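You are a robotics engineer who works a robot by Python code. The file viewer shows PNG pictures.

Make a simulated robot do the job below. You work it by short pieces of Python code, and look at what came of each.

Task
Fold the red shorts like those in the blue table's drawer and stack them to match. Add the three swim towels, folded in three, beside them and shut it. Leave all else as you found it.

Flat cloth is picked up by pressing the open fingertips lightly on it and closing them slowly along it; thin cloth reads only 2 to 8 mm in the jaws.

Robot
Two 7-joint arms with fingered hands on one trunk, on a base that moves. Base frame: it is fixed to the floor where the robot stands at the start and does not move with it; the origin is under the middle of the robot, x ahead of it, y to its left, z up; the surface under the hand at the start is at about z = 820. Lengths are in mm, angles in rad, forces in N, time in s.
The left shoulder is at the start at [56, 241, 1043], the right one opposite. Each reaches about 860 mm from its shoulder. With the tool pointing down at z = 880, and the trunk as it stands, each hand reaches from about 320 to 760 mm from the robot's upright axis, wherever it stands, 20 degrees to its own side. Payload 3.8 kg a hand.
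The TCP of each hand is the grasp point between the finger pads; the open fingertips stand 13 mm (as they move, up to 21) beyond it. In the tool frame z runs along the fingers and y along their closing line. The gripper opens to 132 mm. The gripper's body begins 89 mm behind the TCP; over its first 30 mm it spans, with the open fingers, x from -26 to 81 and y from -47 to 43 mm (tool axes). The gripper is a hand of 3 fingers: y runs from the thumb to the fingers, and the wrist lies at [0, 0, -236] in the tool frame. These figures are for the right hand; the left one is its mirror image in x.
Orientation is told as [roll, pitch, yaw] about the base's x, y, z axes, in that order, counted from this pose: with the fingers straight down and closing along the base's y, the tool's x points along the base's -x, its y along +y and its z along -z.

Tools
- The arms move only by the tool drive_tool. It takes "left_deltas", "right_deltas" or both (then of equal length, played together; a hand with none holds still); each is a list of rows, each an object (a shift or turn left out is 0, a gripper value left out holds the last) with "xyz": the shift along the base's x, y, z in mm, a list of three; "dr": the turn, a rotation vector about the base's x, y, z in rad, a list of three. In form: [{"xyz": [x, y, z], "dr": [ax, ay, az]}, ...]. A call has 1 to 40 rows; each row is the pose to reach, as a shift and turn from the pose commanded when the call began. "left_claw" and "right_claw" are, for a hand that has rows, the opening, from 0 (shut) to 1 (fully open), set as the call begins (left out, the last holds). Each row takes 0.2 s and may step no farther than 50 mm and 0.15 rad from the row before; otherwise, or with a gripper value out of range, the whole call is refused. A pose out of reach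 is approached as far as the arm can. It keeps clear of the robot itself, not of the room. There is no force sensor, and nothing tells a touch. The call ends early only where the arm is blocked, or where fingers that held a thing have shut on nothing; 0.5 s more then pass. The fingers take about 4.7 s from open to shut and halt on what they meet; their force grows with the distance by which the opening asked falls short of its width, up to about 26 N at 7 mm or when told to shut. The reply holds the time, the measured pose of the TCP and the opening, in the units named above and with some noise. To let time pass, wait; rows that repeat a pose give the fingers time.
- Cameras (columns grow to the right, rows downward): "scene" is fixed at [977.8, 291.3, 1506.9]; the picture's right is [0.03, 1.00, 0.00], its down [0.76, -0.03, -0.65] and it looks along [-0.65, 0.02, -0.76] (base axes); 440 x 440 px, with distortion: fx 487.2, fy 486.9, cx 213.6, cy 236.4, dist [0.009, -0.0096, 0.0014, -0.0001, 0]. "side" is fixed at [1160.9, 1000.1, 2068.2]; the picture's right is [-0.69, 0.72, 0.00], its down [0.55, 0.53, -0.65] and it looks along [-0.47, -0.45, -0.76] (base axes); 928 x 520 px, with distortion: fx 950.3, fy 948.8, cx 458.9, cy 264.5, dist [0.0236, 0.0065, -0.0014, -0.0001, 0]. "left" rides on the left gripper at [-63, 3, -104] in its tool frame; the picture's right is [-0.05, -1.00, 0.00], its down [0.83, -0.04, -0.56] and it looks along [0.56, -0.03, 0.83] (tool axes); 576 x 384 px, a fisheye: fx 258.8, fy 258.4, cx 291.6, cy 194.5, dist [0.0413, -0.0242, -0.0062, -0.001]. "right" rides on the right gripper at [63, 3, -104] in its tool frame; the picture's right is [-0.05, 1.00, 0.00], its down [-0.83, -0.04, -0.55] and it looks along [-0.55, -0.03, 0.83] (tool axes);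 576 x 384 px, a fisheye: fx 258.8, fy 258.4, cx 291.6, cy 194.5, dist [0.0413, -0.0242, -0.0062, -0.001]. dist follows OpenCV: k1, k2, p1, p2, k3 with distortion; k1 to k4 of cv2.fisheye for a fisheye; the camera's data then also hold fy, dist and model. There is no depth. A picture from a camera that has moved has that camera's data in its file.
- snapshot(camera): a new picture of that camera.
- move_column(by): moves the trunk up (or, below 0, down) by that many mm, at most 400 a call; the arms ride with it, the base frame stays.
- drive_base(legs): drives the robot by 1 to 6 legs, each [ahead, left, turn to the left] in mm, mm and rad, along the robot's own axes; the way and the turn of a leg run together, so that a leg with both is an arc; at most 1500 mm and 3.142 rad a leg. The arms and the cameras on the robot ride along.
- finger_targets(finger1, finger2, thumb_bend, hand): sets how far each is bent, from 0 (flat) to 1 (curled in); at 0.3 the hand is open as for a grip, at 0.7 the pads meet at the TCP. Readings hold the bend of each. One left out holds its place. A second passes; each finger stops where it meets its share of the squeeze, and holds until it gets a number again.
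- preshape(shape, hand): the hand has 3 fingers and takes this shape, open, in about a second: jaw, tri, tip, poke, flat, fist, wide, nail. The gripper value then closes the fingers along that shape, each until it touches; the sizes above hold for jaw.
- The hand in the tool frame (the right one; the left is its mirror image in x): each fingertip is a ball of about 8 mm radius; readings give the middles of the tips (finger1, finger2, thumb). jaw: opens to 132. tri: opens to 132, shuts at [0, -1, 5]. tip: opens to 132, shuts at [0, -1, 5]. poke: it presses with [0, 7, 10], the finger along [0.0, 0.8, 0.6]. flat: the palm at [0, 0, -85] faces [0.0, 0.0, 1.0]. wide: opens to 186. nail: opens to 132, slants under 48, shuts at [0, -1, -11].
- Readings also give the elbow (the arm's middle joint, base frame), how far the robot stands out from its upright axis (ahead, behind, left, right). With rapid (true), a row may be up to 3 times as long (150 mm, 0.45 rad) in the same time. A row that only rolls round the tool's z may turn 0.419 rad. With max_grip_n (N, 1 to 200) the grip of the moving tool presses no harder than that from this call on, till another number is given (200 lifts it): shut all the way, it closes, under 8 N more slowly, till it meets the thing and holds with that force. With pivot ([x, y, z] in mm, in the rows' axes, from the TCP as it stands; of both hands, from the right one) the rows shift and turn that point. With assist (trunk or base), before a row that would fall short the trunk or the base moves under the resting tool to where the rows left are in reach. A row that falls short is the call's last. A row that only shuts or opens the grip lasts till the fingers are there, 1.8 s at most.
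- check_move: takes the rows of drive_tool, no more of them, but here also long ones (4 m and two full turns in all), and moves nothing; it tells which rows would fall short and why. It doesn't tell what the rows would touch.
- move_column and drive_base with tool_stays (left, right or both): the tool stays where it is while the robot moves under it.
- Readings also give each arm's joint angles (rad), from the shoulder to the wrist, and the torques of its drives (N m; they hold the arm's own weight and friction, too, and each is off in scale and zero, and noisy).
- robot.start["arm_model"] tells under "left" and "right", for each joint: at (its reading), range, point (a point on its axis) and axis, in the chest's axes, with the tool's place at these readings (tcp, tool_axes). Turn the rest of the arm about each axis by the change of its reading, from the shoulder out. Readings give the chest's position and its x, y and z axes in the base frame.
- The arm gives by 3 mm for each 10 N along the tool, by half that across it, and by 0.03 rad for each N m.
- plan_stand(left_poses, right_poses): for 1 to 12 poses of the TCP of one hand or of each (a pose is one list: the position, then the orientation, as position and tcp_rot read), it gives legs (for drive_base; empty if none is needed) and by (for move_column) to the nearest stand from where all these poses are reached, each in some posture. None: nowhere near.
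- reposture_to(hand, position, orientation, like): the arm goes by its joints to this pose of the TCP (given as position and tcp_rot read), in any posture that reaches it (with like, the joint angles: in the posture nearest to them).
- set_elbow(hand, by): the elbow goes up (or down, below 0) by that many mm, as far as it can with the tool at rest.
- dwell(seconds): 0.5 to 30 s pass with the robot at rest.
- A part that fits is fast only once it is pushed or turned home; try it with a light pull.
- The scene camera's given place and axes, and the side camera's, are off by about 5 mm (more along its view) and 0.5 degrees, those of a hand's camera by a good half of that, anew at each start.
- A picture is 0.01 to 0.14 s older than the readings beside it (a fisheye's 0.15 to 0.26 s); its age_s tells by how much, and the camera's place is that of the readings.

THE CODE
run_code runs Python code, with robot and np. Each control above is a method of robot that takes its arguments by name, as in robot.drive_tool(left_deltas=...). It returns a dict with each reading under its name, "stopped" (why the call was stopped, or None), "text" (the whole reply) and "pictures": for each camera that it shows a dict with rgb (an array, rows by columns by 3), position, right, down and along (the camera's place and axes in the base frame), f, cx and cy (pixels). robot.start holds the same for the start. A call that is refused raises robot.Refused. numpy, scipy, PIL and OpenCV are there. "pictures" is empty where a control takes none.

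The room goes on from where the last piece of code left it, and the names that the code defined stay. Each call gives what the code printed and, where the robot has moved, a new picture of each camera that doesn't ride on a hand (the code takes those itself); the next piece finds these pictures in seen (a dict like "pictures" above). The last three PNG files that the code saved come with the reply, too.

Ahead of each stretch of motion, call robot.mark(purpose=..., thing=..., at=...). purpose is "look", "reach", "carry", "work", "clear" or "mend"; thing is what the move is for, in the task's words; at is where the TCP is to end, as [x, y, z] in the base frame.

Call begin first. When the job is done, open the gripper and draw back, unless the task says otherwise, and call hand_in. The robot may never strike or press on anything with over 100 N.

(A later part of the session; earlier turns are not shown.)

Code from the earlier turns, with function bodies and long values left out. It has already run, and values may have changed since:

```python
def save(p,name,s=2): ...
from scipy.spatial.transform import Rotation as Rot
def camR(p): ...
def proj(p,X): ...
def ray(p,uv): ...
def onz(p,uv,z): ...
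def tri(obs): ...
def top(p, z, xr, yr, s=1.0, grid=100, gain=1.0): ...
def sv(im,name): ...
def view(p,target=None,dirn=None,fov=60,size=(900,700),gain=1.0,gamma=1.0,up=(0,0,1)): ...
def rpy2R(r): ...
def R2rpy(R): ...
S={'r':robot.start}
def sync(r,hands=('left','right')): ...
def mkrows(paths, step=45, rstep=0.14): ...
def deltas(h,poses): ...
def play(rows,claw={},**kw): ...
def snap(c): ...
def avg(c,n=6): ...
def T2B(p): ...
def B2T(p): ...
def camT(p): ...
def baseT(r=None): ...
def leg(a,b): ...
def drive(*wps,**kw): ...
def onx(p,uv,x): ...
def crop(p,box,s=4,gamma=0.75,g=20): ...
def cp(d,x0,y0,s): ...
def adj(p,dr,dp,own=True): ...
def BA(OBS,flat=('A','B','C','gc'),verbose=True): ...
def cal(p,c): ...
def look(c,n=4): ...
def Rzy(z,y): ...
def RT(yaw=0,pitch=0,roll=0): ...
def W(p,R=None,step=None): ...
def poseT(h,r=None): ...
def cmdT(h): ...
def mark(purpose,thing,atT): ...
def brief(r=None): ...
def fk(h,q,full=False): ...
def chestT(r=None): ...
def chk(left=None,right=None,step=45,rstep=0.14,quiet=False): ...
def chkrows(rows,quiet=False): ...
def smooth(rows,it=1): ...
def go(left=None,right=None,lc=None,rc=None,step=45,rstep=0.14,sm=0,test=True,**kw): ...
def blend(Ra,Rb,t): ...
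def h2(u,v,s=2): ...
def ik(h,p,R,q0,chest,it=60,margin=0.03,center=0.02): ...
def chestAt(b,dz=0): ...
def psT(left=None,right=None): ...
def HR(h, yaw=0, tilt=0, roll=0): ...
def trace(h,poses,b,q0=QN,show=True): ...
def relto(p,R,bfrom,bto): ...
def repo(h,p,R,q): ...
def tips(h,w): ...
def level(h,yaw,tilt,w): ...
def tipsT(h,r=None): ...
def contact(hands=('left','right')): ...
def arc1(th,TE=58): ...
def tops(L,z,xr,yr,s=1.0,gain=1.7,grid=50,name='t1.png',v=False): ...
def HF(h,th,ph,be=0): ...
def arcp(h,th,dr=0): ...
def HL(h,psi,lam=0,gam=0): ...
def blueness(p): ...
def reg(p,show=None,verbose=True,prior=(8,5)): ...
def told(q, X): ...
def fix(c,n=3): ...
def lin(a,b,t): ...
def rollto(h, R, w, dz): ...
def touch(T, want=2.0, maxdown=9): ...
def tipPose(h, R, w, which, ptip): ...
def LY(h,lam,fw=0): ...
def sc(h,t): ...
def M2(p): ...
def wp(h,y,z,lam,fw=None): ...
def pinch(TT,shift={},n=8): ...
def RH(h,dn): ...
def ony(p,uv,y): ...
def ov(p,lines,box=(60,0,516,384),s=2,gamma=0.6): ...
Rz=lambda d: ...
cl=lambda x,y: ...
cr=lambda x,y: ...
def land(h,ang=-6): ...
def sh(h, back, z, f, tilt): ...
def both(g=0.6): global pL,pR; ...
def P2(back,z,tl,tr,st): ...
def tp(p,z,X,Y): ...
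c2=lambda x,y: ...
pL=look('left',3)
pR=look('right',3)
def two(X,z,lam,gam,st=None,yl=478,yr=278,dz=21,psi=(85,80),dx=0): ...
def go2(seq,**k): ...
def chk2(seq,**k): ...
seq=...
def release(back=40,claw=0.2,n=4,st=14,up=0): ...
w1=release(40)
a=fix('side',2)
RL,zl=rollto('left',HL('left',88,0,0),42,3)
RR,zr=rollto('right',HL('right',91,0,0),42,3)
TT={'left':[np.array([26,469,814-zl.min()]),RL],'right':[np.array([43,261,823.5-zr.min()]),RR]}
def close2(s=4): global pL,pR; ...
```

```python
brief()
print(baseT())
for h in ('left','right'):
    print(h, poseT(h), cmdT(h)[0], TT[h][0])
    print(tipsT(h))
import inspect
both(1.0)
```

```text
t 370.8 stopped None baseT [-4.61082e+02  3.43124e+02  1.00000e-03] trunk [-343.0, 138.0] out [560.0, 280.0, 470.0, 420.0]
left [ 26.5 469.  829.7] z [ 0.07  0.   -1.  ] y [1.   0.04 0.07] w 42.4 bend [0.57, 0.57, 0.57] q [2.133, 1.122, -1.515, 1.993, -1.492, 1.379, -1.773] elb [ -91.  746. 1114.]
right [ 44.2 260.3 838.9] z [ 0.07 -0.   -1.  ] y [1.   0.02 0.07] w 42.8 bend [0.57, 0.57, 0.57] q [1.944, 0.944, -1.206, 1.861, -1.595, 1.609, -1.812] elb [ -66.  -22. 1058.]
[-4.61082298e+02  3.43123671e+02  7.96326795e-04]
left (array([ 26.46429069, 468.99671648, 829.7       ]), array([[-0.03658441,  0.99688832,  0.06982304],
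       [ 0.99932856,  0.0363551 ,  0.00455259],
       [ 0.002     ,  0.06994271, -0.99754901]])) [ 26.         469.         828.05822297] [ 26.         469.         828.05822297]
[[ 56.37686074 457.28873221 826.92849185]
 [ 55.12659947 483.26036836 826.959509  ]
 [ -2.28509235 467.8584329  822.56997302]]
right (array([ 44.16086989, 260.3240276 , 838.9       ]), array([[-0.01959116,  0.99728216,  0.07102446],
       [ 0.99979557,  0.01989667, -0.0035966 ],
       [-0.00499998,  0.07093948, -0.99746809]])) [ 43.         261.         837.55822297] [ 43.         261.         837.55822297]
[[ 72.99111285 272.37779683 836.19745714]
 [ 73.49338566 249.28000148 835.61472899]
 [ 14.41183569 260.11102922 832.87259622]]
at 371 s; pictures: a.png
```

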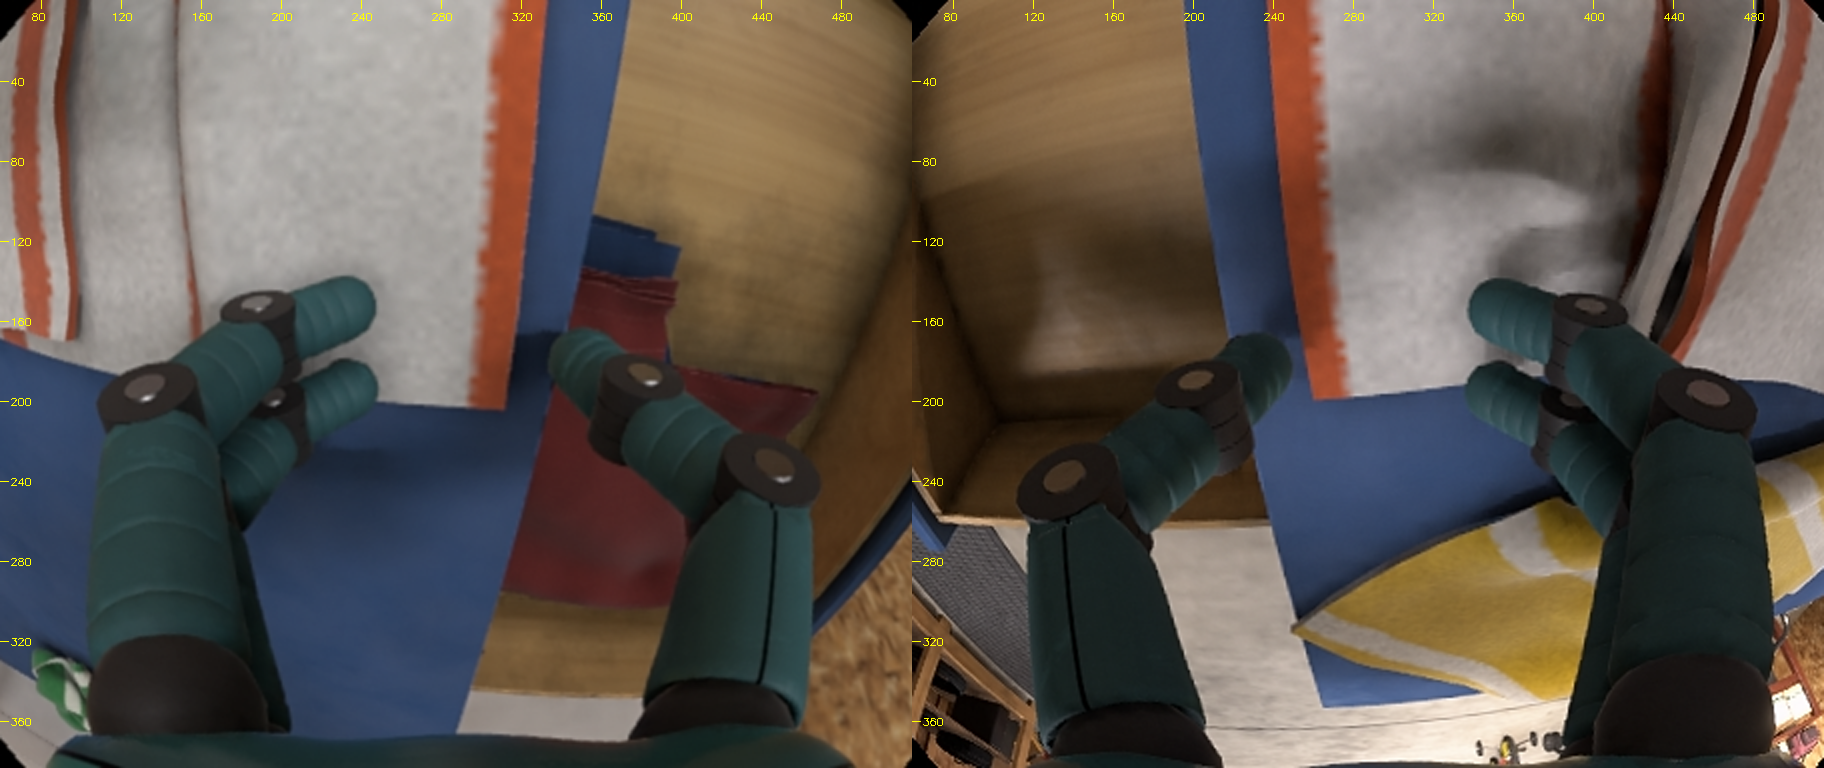

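```python
mark('reach','white swim towel',[30,469,828])
pinch(TT,{'left':[4,0,0],'right':[0,0,0]},n=9)
print(S['r']['left_opening'],S['r']['right_opening'])
mark('work','white swim towel',[45,469,870])
go(left=[W([38,469,868],HL('left',90,0,0)@Rot.from_euler('x',0).as_matrix(),20)],right=[W([50,261,878],HL('right',90,0,0),20)])
brief();both(1.0)
```

```text
Traceback (most recent call last):
  File "code157", line 3, in <module>
    print(S['r']['left_opening'],S['r']['right_opening'])
          ~~~~~~^^^^^^^^^^^^^^^^
KeyError: 'left_opening'
at 375 s; pictures: scene, side
```

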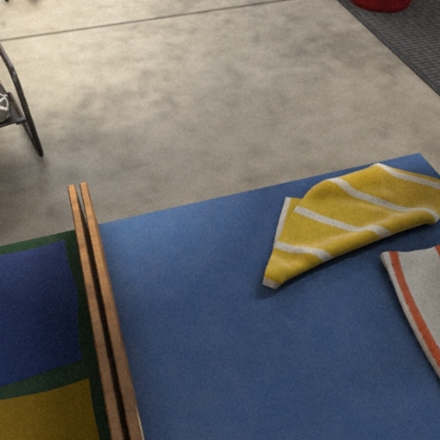

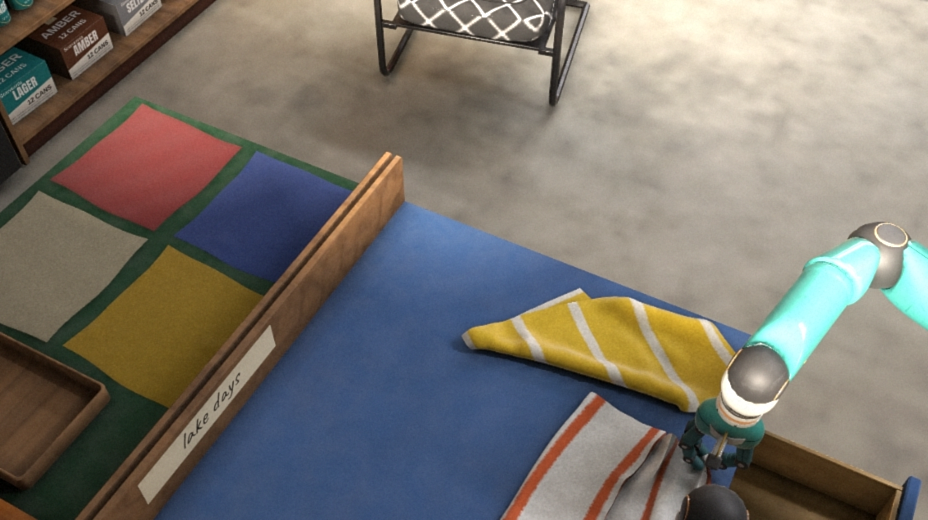

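```python
brief();both(1.0)
print([k for k in S['r'].keys()])
print(HL('left',90,0,0).round(2), TT['left'][1].round(2))
```

```text
t 375.2 stopped None baseT [-4.61082e+02  3.43124e+02  1.00000e-03] trunk [-343.0, 138.0] out [550.0, 280.0, 470.0, 420.0]
left [ 28.8 468.7 830.3] z [ 0.07  0.   -1.  ] y [1.   0.04 0.07] w 7.2 bend [0.74, 0.75, 0.62] q [2.131, 1.119, -1.513, 1.979, -1.487, 1.381, -1.785] elb [ -91.  744. 1113.]
right [ 45.  260.7 840. ] z [ 0.07  0.   -1.  ] y [1.   0.02 0.07] w 1.8 bend [0.69, 0.7, 0.71] q [1.944, 0.946, -1.203, 1.859, -1.595, 1.606, -1.813] elb [ -66.  -23. 1058.]
['stopped', 'text', 'time_s', 'left_position', 'left_tcp_rot', 'left_width', 'left_shape', 'left_bend', 'left_fingertips', 'left_joint angles', 'left_joint torques', 'left_elbow', 'right_position', 'right_tcp_rot', 'right_width', 'right_shape', 'right_bend', 'right_fingertips', 'right_joint angles', 'right_joint torques', 'right_elbow', "left joints allow a turn about the tool's z of", "right joints allow a turn about the tool's z of", 'trunk travel left (down, up)', 'robot x, y, heading', 'stands out', 'chest position', 'chest axes', 'pictures']
[[-0.  1.  0.]
 [ 1.  0.  0.]
 [ 0.  0. -1.]] [[-0.03  1.    0.07]
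 [ 1.    0.03  0.  ]
 [ 0.    0.07 -1.  ]]
at 375 s; pictures: a.png
```

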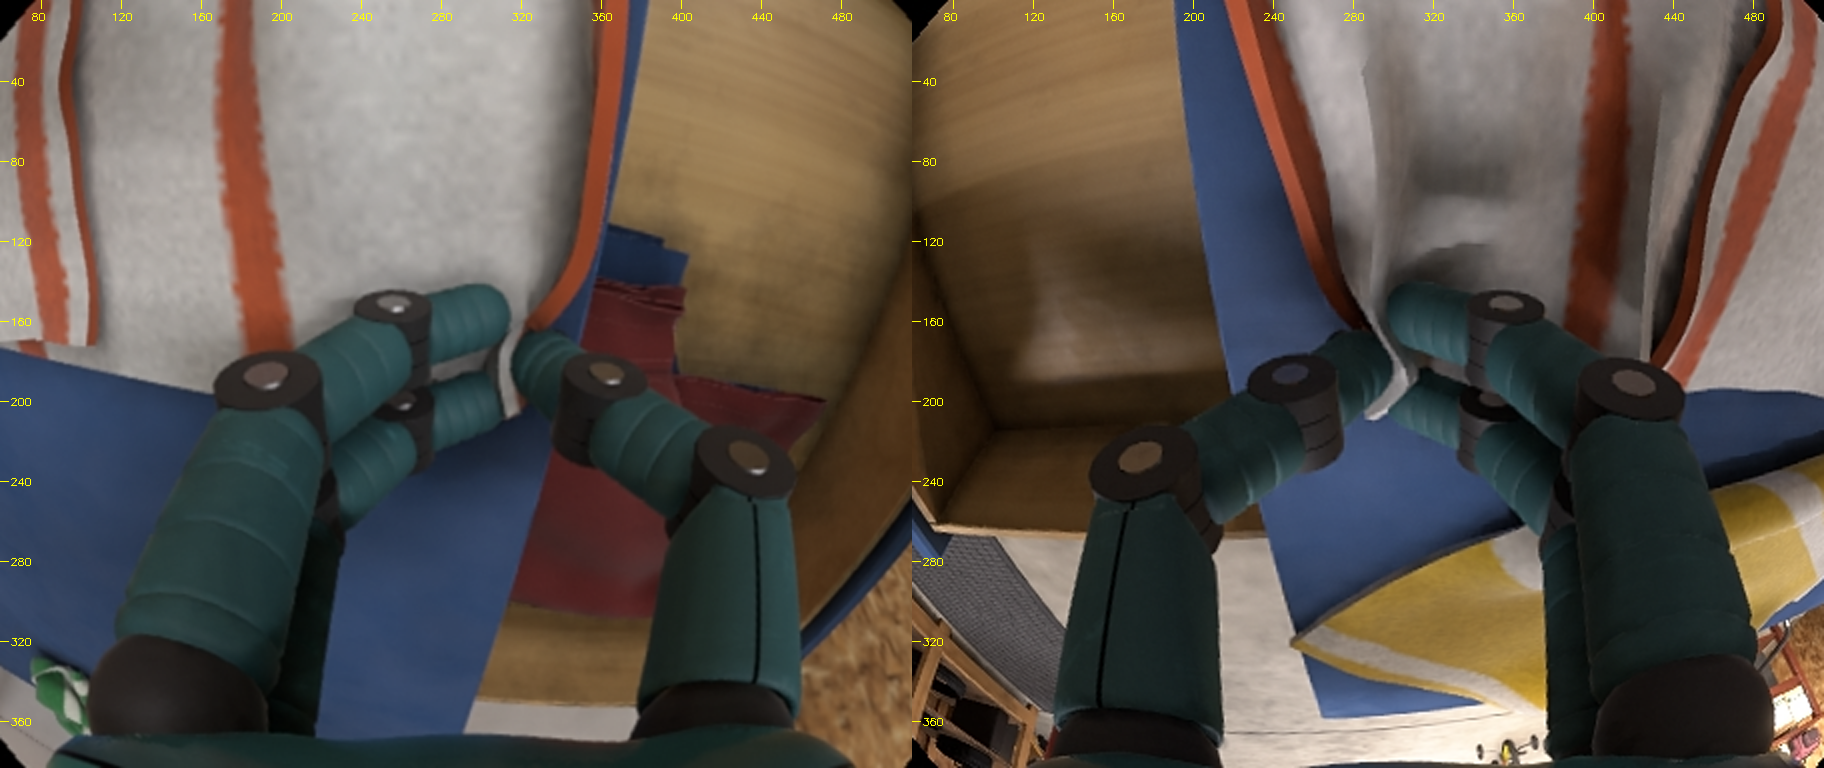

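```python
mark('work','white swim towel',[95,466,915])
def HLs(h,lam,gam=0,sk=0):
    return Rz(sk)@HL(h,90,lam,gam)
go(left=[W([32,469,850],TT['left'][1],12),W([50,468,880],HLs('left',6,0,-3),22),W([88,466,912],HLs('left',10,0,-5),25)],
   right=[W([45,261,860],TT['right'][1],12),W([52,259,890],HLs('right',6,0,-3),22),W([76,256,922],HLs('right',10,0,-5),25)],sm=1)
brief();both(1.0)
```

```text
t 377.0 stopped None baseT [-4.61082e+02  3.43124e+02  1.00000e-03] trunk [-343.0, 138.0] out [580.0, 280.0, 460.0, 420.0]
left [ 88.6 466.2 913.3] z [ 0.17 -0.02 -0.98] y [ 0.98 -0.08  0.18] w 6.8 bend [0.74, 0.75, 0.62] q [2.257, 1.108, -1.457, 1.799, -1.436, 1.459, -2.042] elb [ -94.  734. 1146.]
right [ 77.1 255.9 921.6] z [ 0.18 -0.02 -0.98] y [ 0.98 -0.09  0.18] w 1.5 bend [0.7, 0.7, 0.71] q [2.096, 0.962, -1.168, 1.778, -1.56, 1.693, -1.765] elb [ -68.  -16. 1103.]
at 377 s; pictures: scene, side, a.png
```

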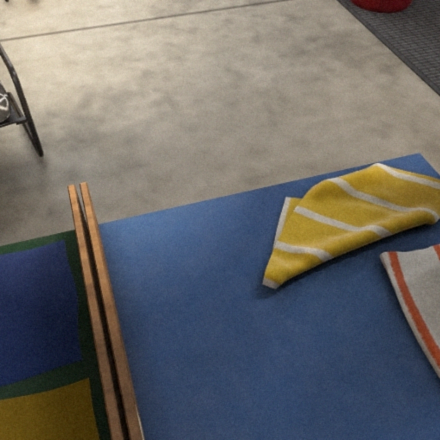

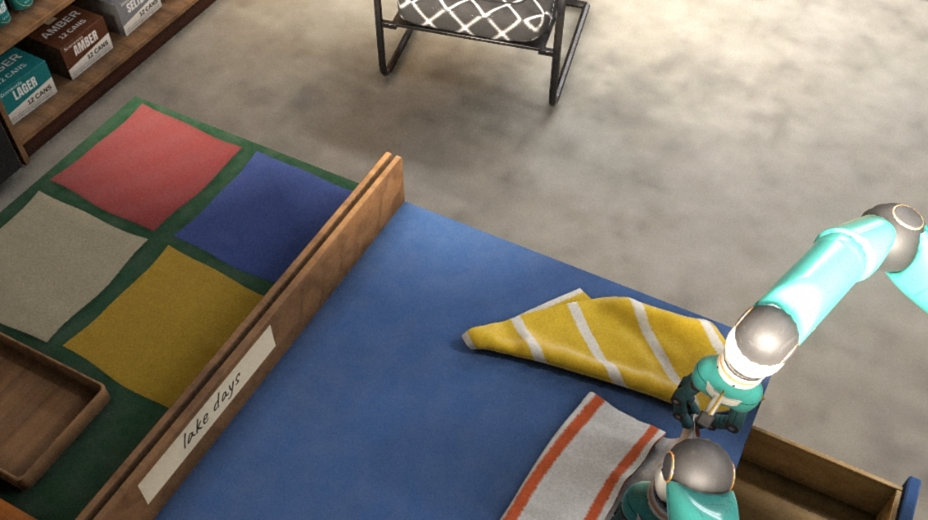

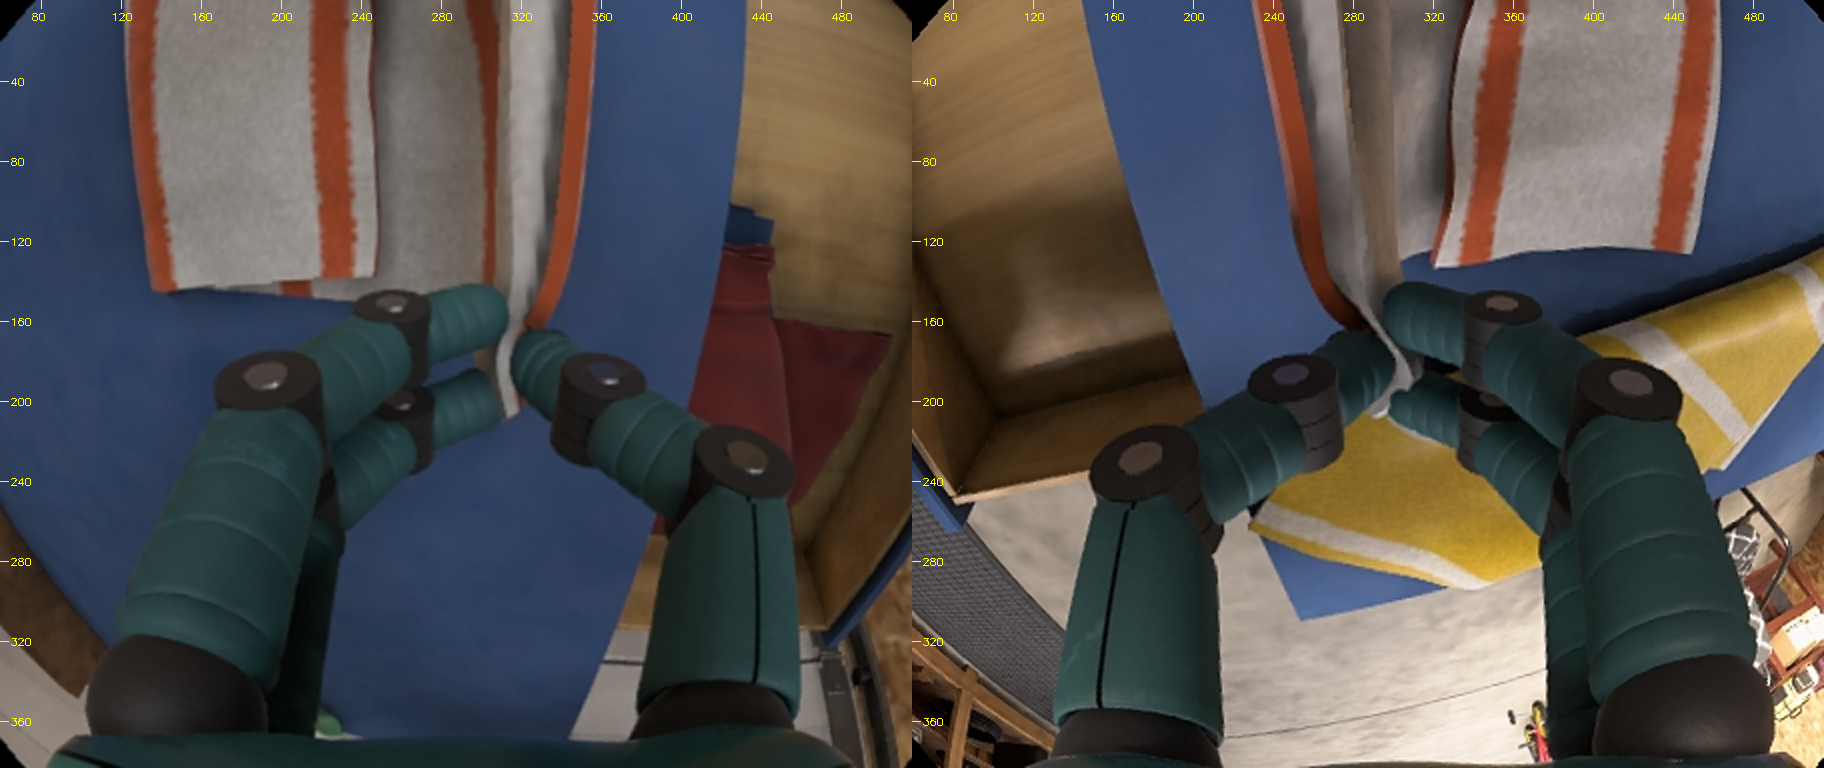

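```python
print(onz(pL,cl(152,290),822),onz(pL,cl(378,275),822), onz(pR,cr(1692,253),832),onz(pR,cr(1435,265),832))
print(tipsT('left'),tipsT('right'))
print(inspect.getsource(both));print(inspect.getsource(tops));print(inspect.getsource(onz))
sv(tops([pL,pR],827,(0,330),(180,540),2.2),'b.png')
```

```text
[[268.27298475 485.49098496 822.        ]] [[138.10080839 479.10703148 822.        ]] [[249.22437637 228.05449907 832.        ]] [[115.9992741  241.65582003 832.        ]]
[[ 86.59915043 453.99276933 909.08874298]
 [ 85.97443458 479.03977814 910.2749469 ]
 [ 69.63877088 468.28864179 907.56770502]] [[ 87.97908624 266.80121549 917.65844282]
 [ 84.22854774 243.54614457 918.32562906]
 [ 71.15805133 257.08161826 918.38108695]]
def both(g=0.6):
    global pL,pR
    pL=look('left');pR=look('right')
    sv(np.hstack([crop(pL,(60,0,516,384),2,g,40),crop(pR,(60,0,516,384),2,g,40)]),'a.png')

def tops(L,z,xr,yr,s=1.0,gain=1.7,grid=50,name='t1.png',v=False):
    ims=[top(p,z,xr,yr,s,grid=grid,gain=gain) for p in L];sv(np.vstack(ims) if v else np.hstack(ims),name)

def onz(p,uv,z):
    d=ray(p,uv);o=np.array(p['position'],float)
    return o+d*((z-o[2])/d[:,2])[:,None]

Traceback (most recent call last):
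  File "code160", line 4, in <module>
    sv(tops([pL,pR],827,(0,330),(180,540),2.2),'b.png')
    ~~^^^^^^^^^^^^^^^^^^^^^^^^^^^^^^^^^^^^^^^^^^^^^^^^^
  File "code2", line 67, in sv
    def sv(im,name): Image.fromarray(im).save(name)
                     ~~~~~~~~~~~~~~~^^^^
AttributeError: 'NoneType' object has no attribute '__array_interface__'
at 377 s; pictures: t1.png
```

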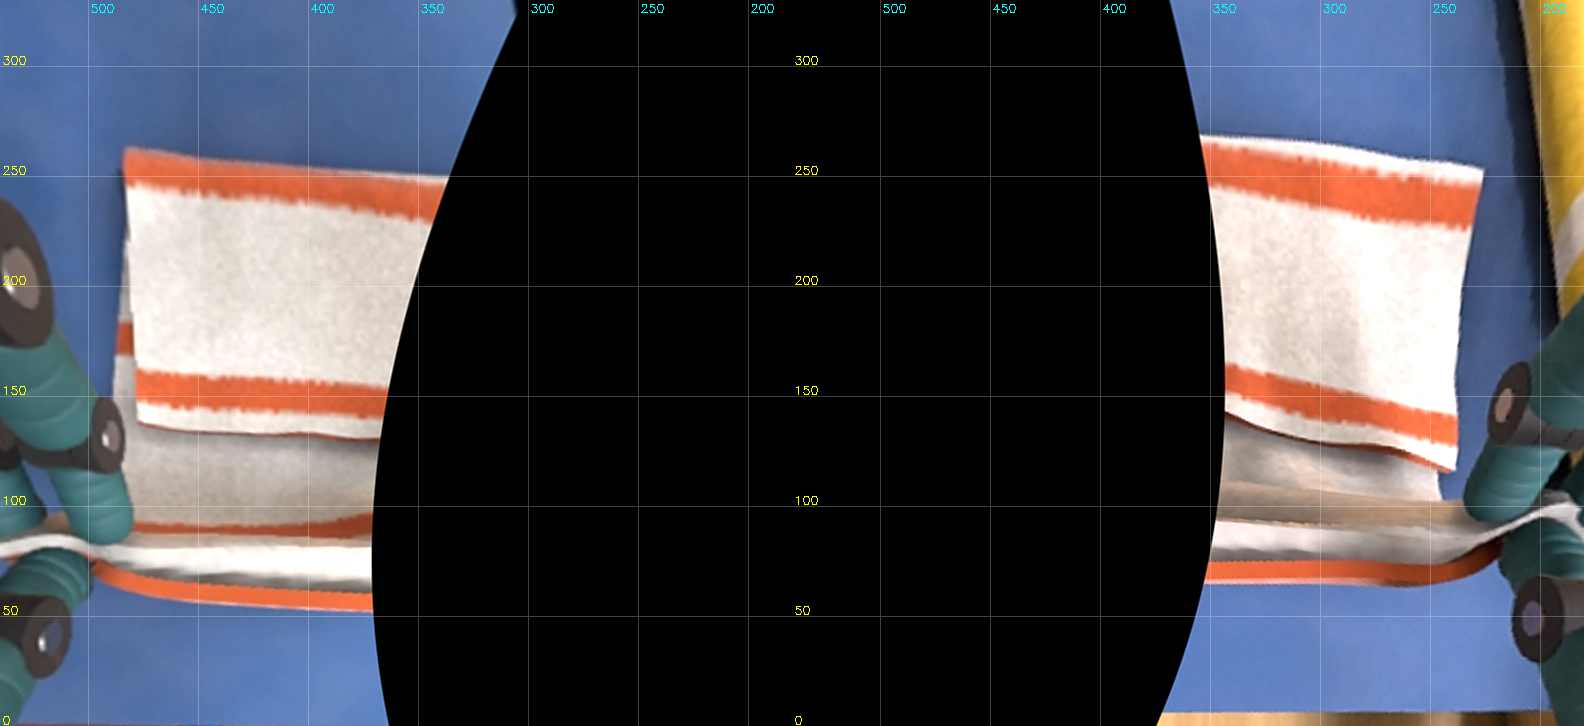

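```python
L=[W([138,465,928],HLs('left',14,8,-6),28),W([195,464,908],HLs('left',18,14,-6),28),W([232,464,872],HLs('left',20,16,-6),22),W([246,464,848],HLs('left',20,16,-6),12)]
Rr=[W([118,255,938],HLs('right',14,8,-6),28),W([172,254,917],HLs('right',18,14,-6),28),W([207,253,881],HLs('right',20,16,-6),22),W([220,253,857],HLs('right',20,16,-6),12)]
print(chk(left=L,right=Rr))
```

```text
11 rows: every row is in reach
True
at 377 s; pictures: scene, side
```

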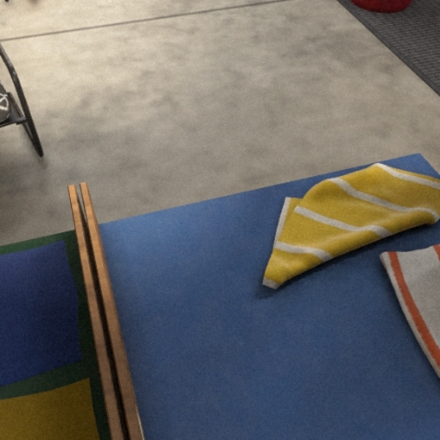

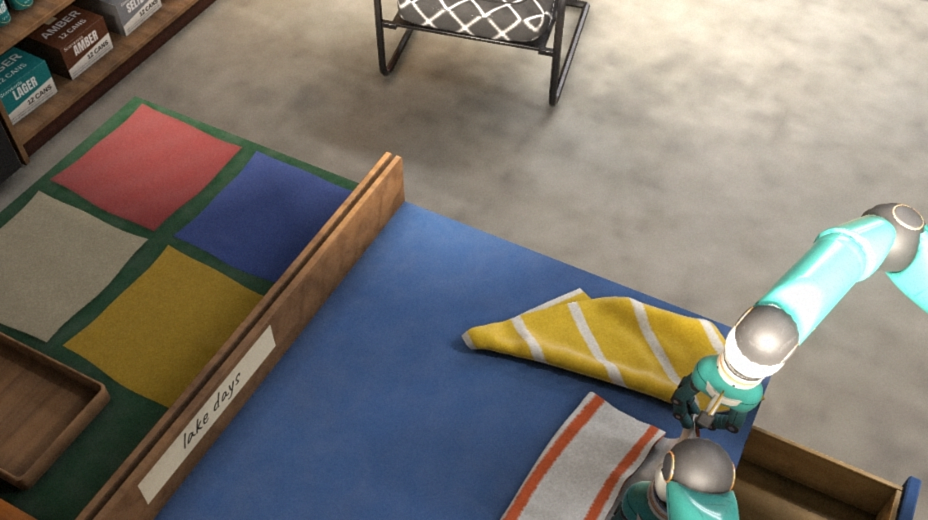

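```python
mark('work','white swim towel',[246,464,848])
go(left=L,right=Rr,sm=1)
brief();both(1.0)
```

```text
t 379.8 stopped None baseT [-4.61082e+02  3.43124e+02  1.00000e-03] trunk [-343.0, 138.0] out [740.0, 280.0, 420.0, 400.0]
left [246.6 463.9 848.8] z [ 0.32 -0.13 -0.94] y [ 0.94 -0.08  0.33] w 6.6 bend [0.74, 0.75, 0.63] q [2.082, 0.897, -1.459, 1.237, -1.557, 1.178, -2.421] elb [ -58.  685. 1087.]
right [221.2 252.6 856.5] z [ 0.34  0.06 -0.94] y [ 0.94 -0.12  0.33] w 1.3 bend [0.69, 0.7, 0.71] q [1.977, 0.836, -1.218, 1.361, -1.812, 1.391, -2.058] elb [ -52.   11. 1058.]
at 380 s; pictures: scene, side, a.png
```

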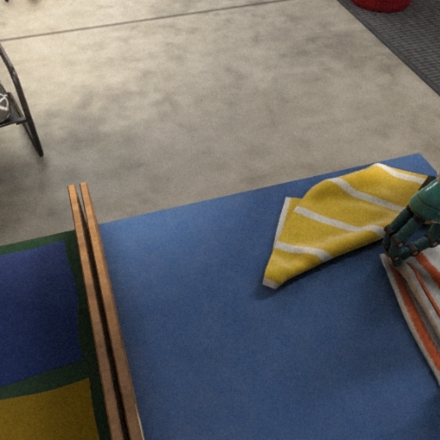

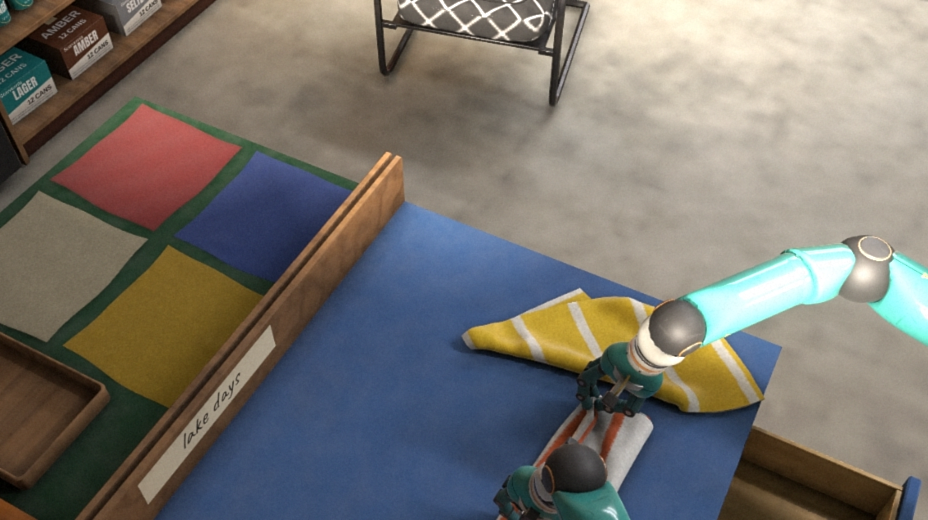

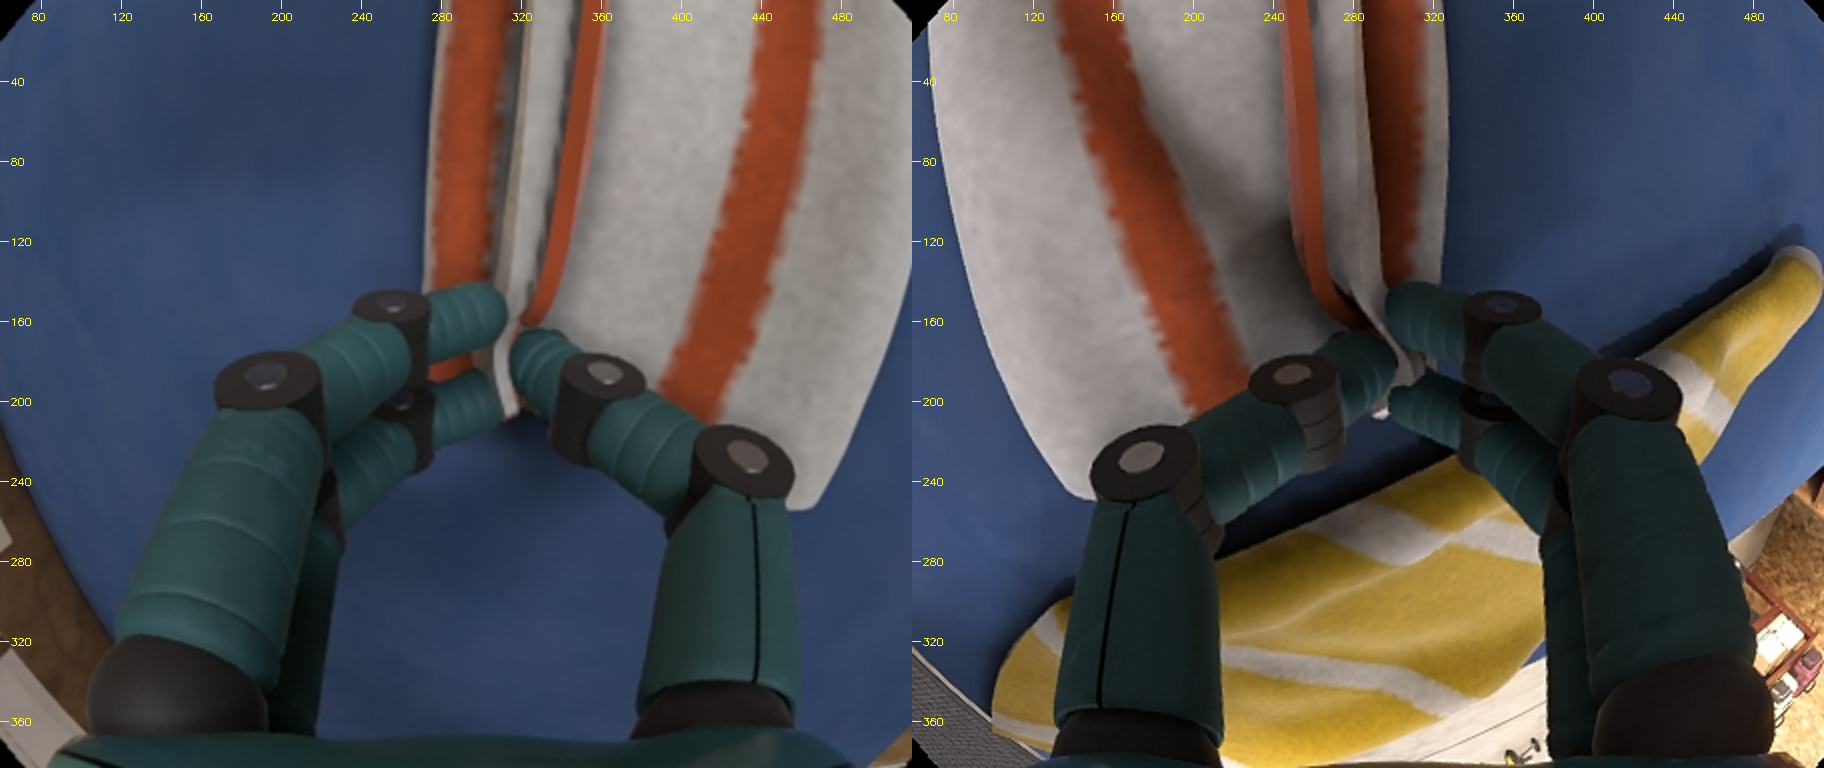

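```python
mark('clear','white swim towel',[235,475,925])
H={h:cmdT(h) for h in ('left','right')}
play({h:[W(H[h][0]+[1.0*(i+1),0,0.7*(i+1)],H[h][1]) for i in range(4)] for h in H},{h:0.17 for h in H})
L=[W(H['left'][0]+[8,2,35],H['left'][1],14),W([235,478,925],HR('left',-6-45,12,0),25)]
Rr=[W(H['right'][0]+[8,-2,35],H['right'][1],14),W([210,240,934],HR('right',-6+45,12,0),25)]
print(HR('left',-45,0,0).round(2),HL('left',45,0,0).round(2))
go(left=L,right=Rr,lc=0.3,rc=0.3,sm=1)
brief();both(1.0)
```

```text
[[-0.71  0.71  0.  ]
 [ 0.71  0.71  0.  ]
 [ 0.    0.   -1.  ]] [[-0.71  0.71  0.  ]
 [ 0.71  0.71  0.  ]
 [ 0.    0.   -1.  ]]
t 384.0 stopped None baseT [-4.61082e+02  3.43124e+02  1.00000e-03] trunk [-343.0, 138.0] out [750.0, 280.0, 390.0, 390.0]
left [235.4 478.2 925.9] z [ 0.13 -0.16 -0.98] y [ 0.78  0.63 -0.  ] w 40.2 bend [0.58, 0.58, 0.58] q [2.194, 0.84, -1.395, 0.949, -1.337, 1.484, -1.862] elb [ -55.  660. 1118.]
right [211.4 240.1 933.3] z [ 0.16  0.13 -0.98] y [ 0.63 -0.78 -0.  ] w 39.2 bend [0.58, 0.58, 0.58] q [2.08, 0.813, -1.101, 1.126, -1.592, 1.616, -1.47] elb [ -52.   26. 1090.]
at 384 s; pictures: scene, side, a.png
```

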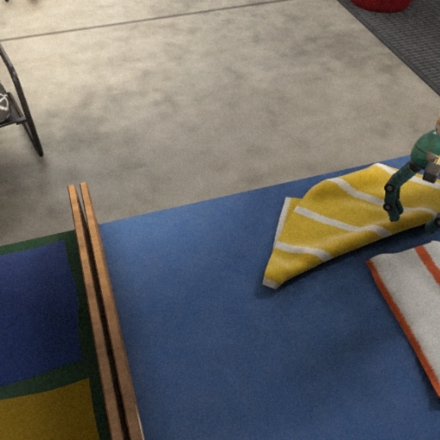

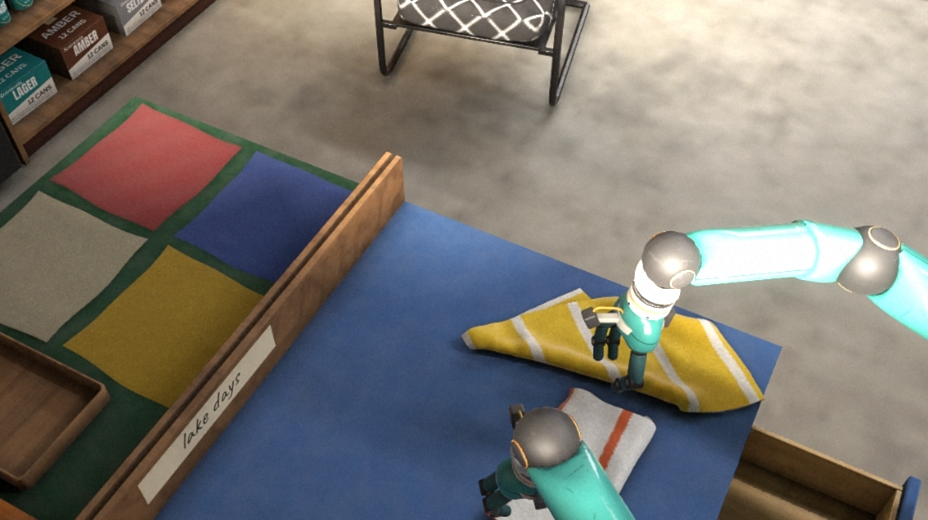

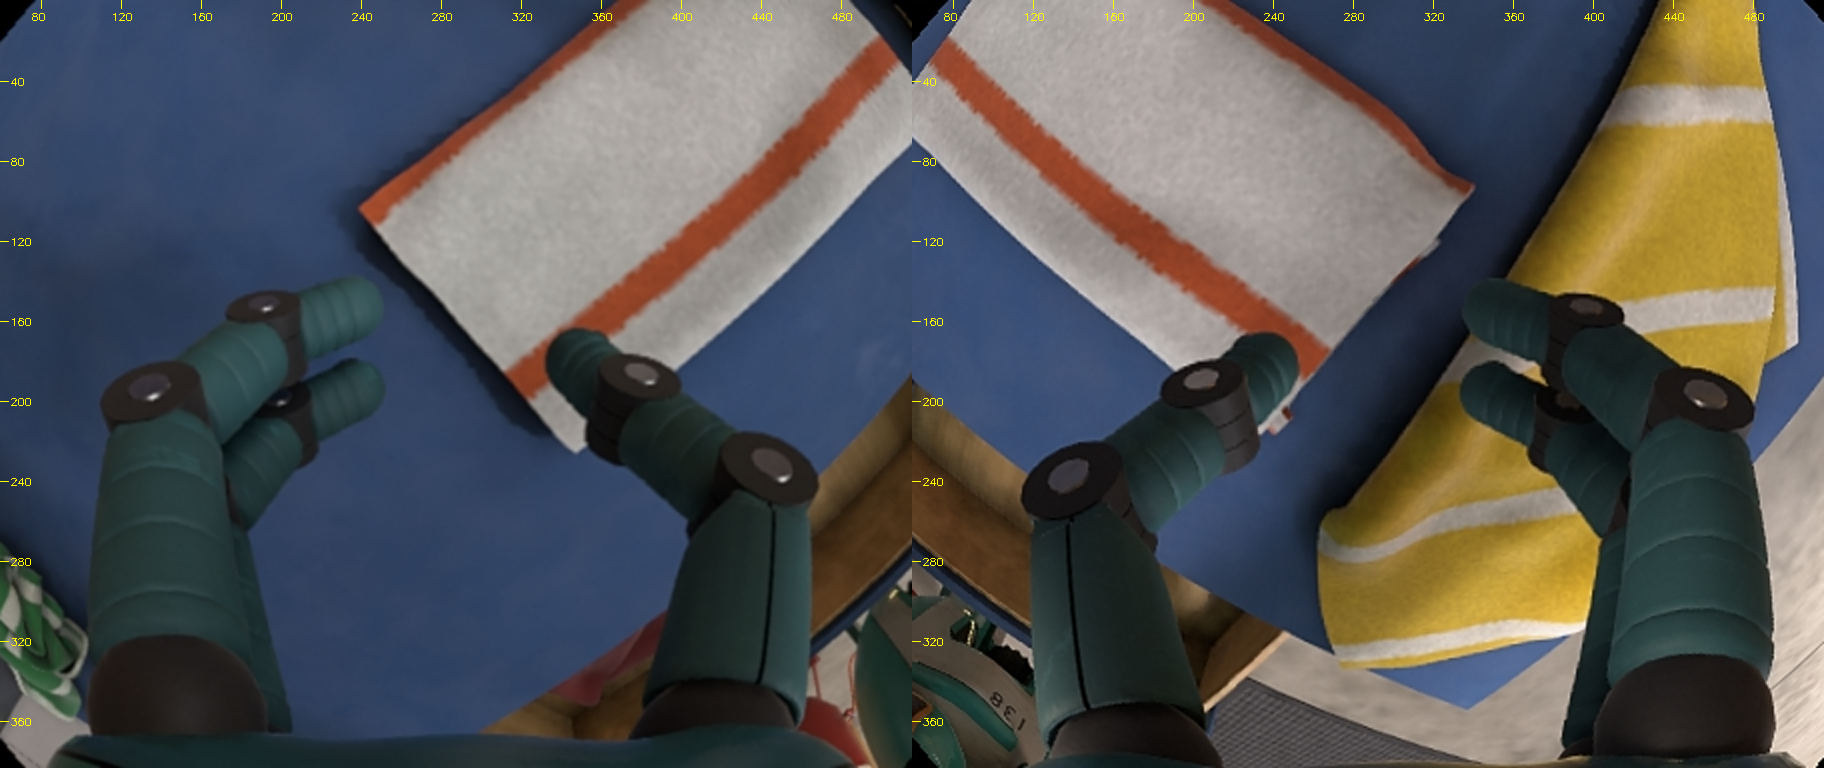

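```python
tops([pL],826,(60,340),(180,540),2.4,name='t1.png');tops([pR],835,(60,340),(180,540),2.4,name='t2.png')
ps=fix('side',3);pc=fix('scene',3)
tops([ps,pc],830,(60,340),(180,540),2.4,gain=1.2,name='t3.png')
print(onz(pL,cl(358,208),826),onz(pL,cl(578,453),824),onz(pR,cr(1474,187),835),onz(pR,cr(1440,242),830),onz(pR,cr(1272,435),833))
```

```text
[[286.54727744 478.38561662 826.        ]] [[134.10210766 497.99937479 824.        ]] [[268.16894907 234.44904855 835.        ]] [[242.10926306 230.92654102 830.        ]] [[127.71764279 239.43860506 833.        ]]
at 384 s; pictures: t1.png, t2.png, t3.png
```

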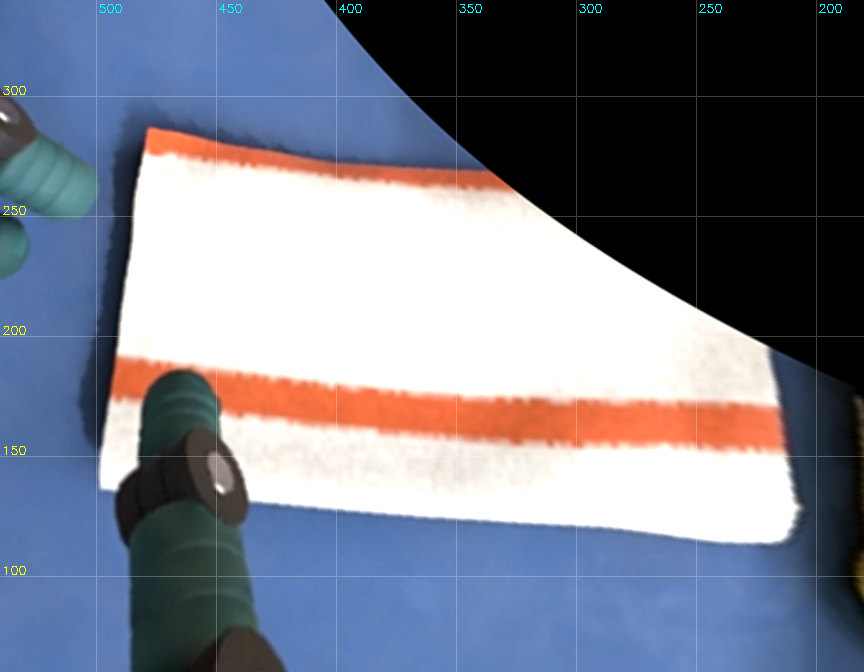

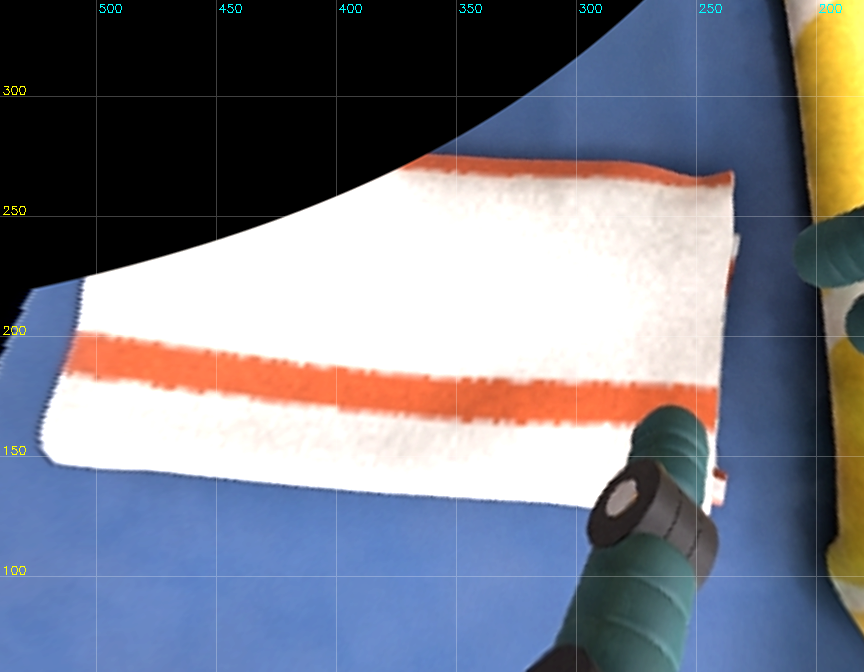

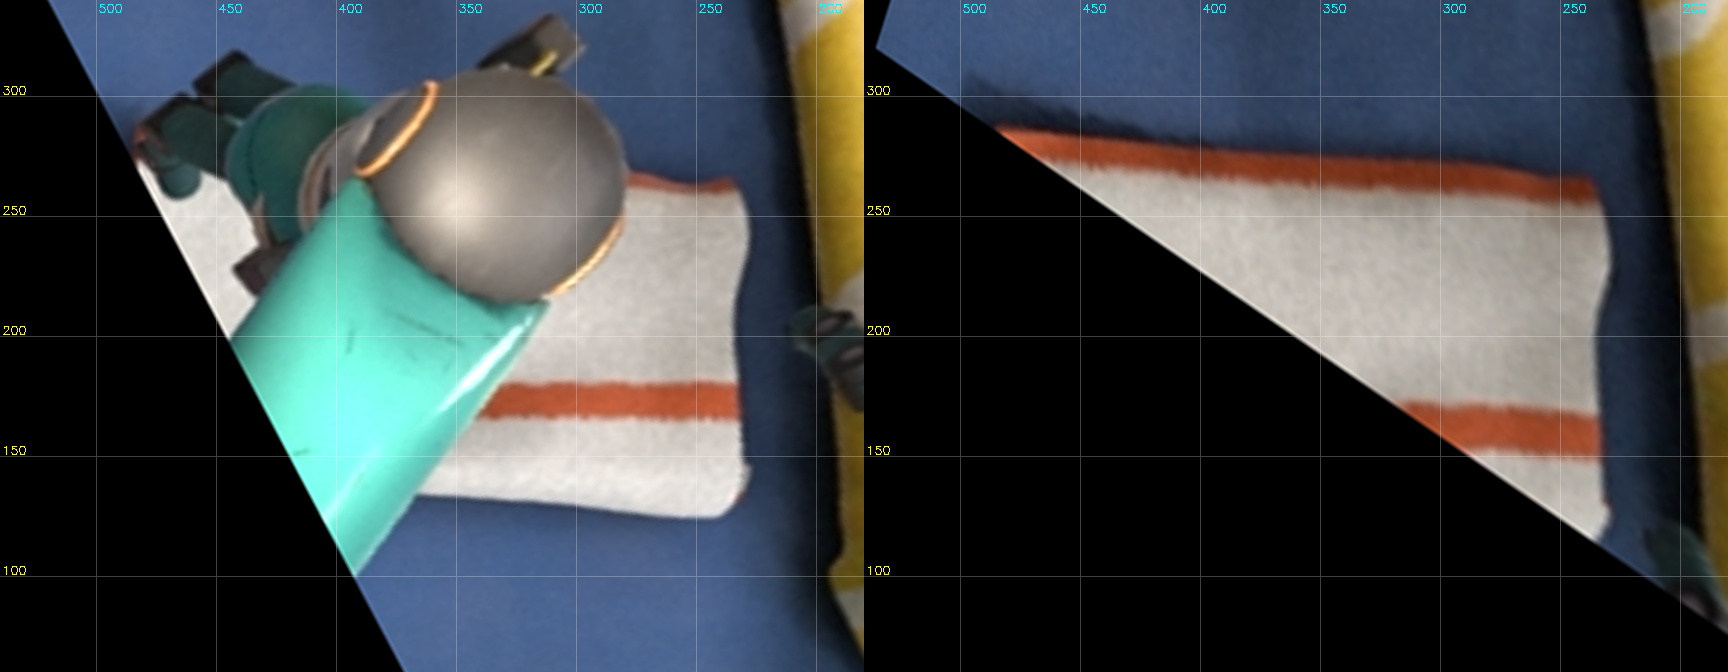

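```python
w=50
RL,oL=rollto('left',HR('left',-1,5,0),w,-7);RR,oR=rollto('right',HR('right',-4,5,0),w,-7)
print(oL,oR)
TT={'left':[np.array([205,469,815.5-oL.min()]),RL],'right':[np.array([193,255,824.5-oR.min()]),RR]}
print(TT)
L=[W(TT['left'][0]+[3,2,32],RL,25),W(TT['left'][0]+[0,0,8],RL,12)]
Rr=[W(TT['right'][0]+[3,-2,32],RR,25),W(TT['right'][0]+[0,0,8],RR,12)]
mark('reach','white swim towel',TT['left'][0])
go(left=L,right=Rr,lc=w/132,rc=w/132,sm=1)
brief();both(1.0)
```

```text
[-14.32613132 -16.41786914  -9.41786914] [-14.32613132 -16.41786914  -9.41786914]
{'left': [array([205.        , 469.        , 831.91786914]), array([[-0.99604297,  0.02397759,  0.08557728],
       [ 0.01738599,  0.99688292, -0.07695563],
       [-0.08715574, -0.07516327, -0.9933551 ]])], 'right': [array([193.        , 255.        , 840.91786914]), array([[ 0.99376802, -0.06299772,  0.09195876],
       [-0.06949103, -0.99517927,  0.06920424],
       [ 0.08715574, -0.07516327, -0.9933551 ]])]}
t 386.5 stopped None baseT [-4.61082e+02  3.43124e+02  1.00000e-03] trunk [-343.0, 138.0] out [740.0, 280.0, 400.0, 380.0]
left [205.8 468.7 840.3] z [ 0.09 -0.07 -0.99] y [ 0.02  1.   -0.07] w 50.3 bend [0.55, 0.55, 0.55] q [2.135, 0.843, -1.534, 1.136, -1.358, 1.368, -0.846] elb [ -53.  666. 1095.]
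right [193.9 255.1 847.8] z [ 0.09  0.07 -0.99] y [-0.06 -1.   -0.08] w 50.1 bend [0.55, 0.55, 0.55] q [1.976, 0.752, -1.155, 1.169, -1.644, 1.571, -0.66] elb [ -45.   36. 1050.]
at 386 s; pictures: scene, side, a.png
```

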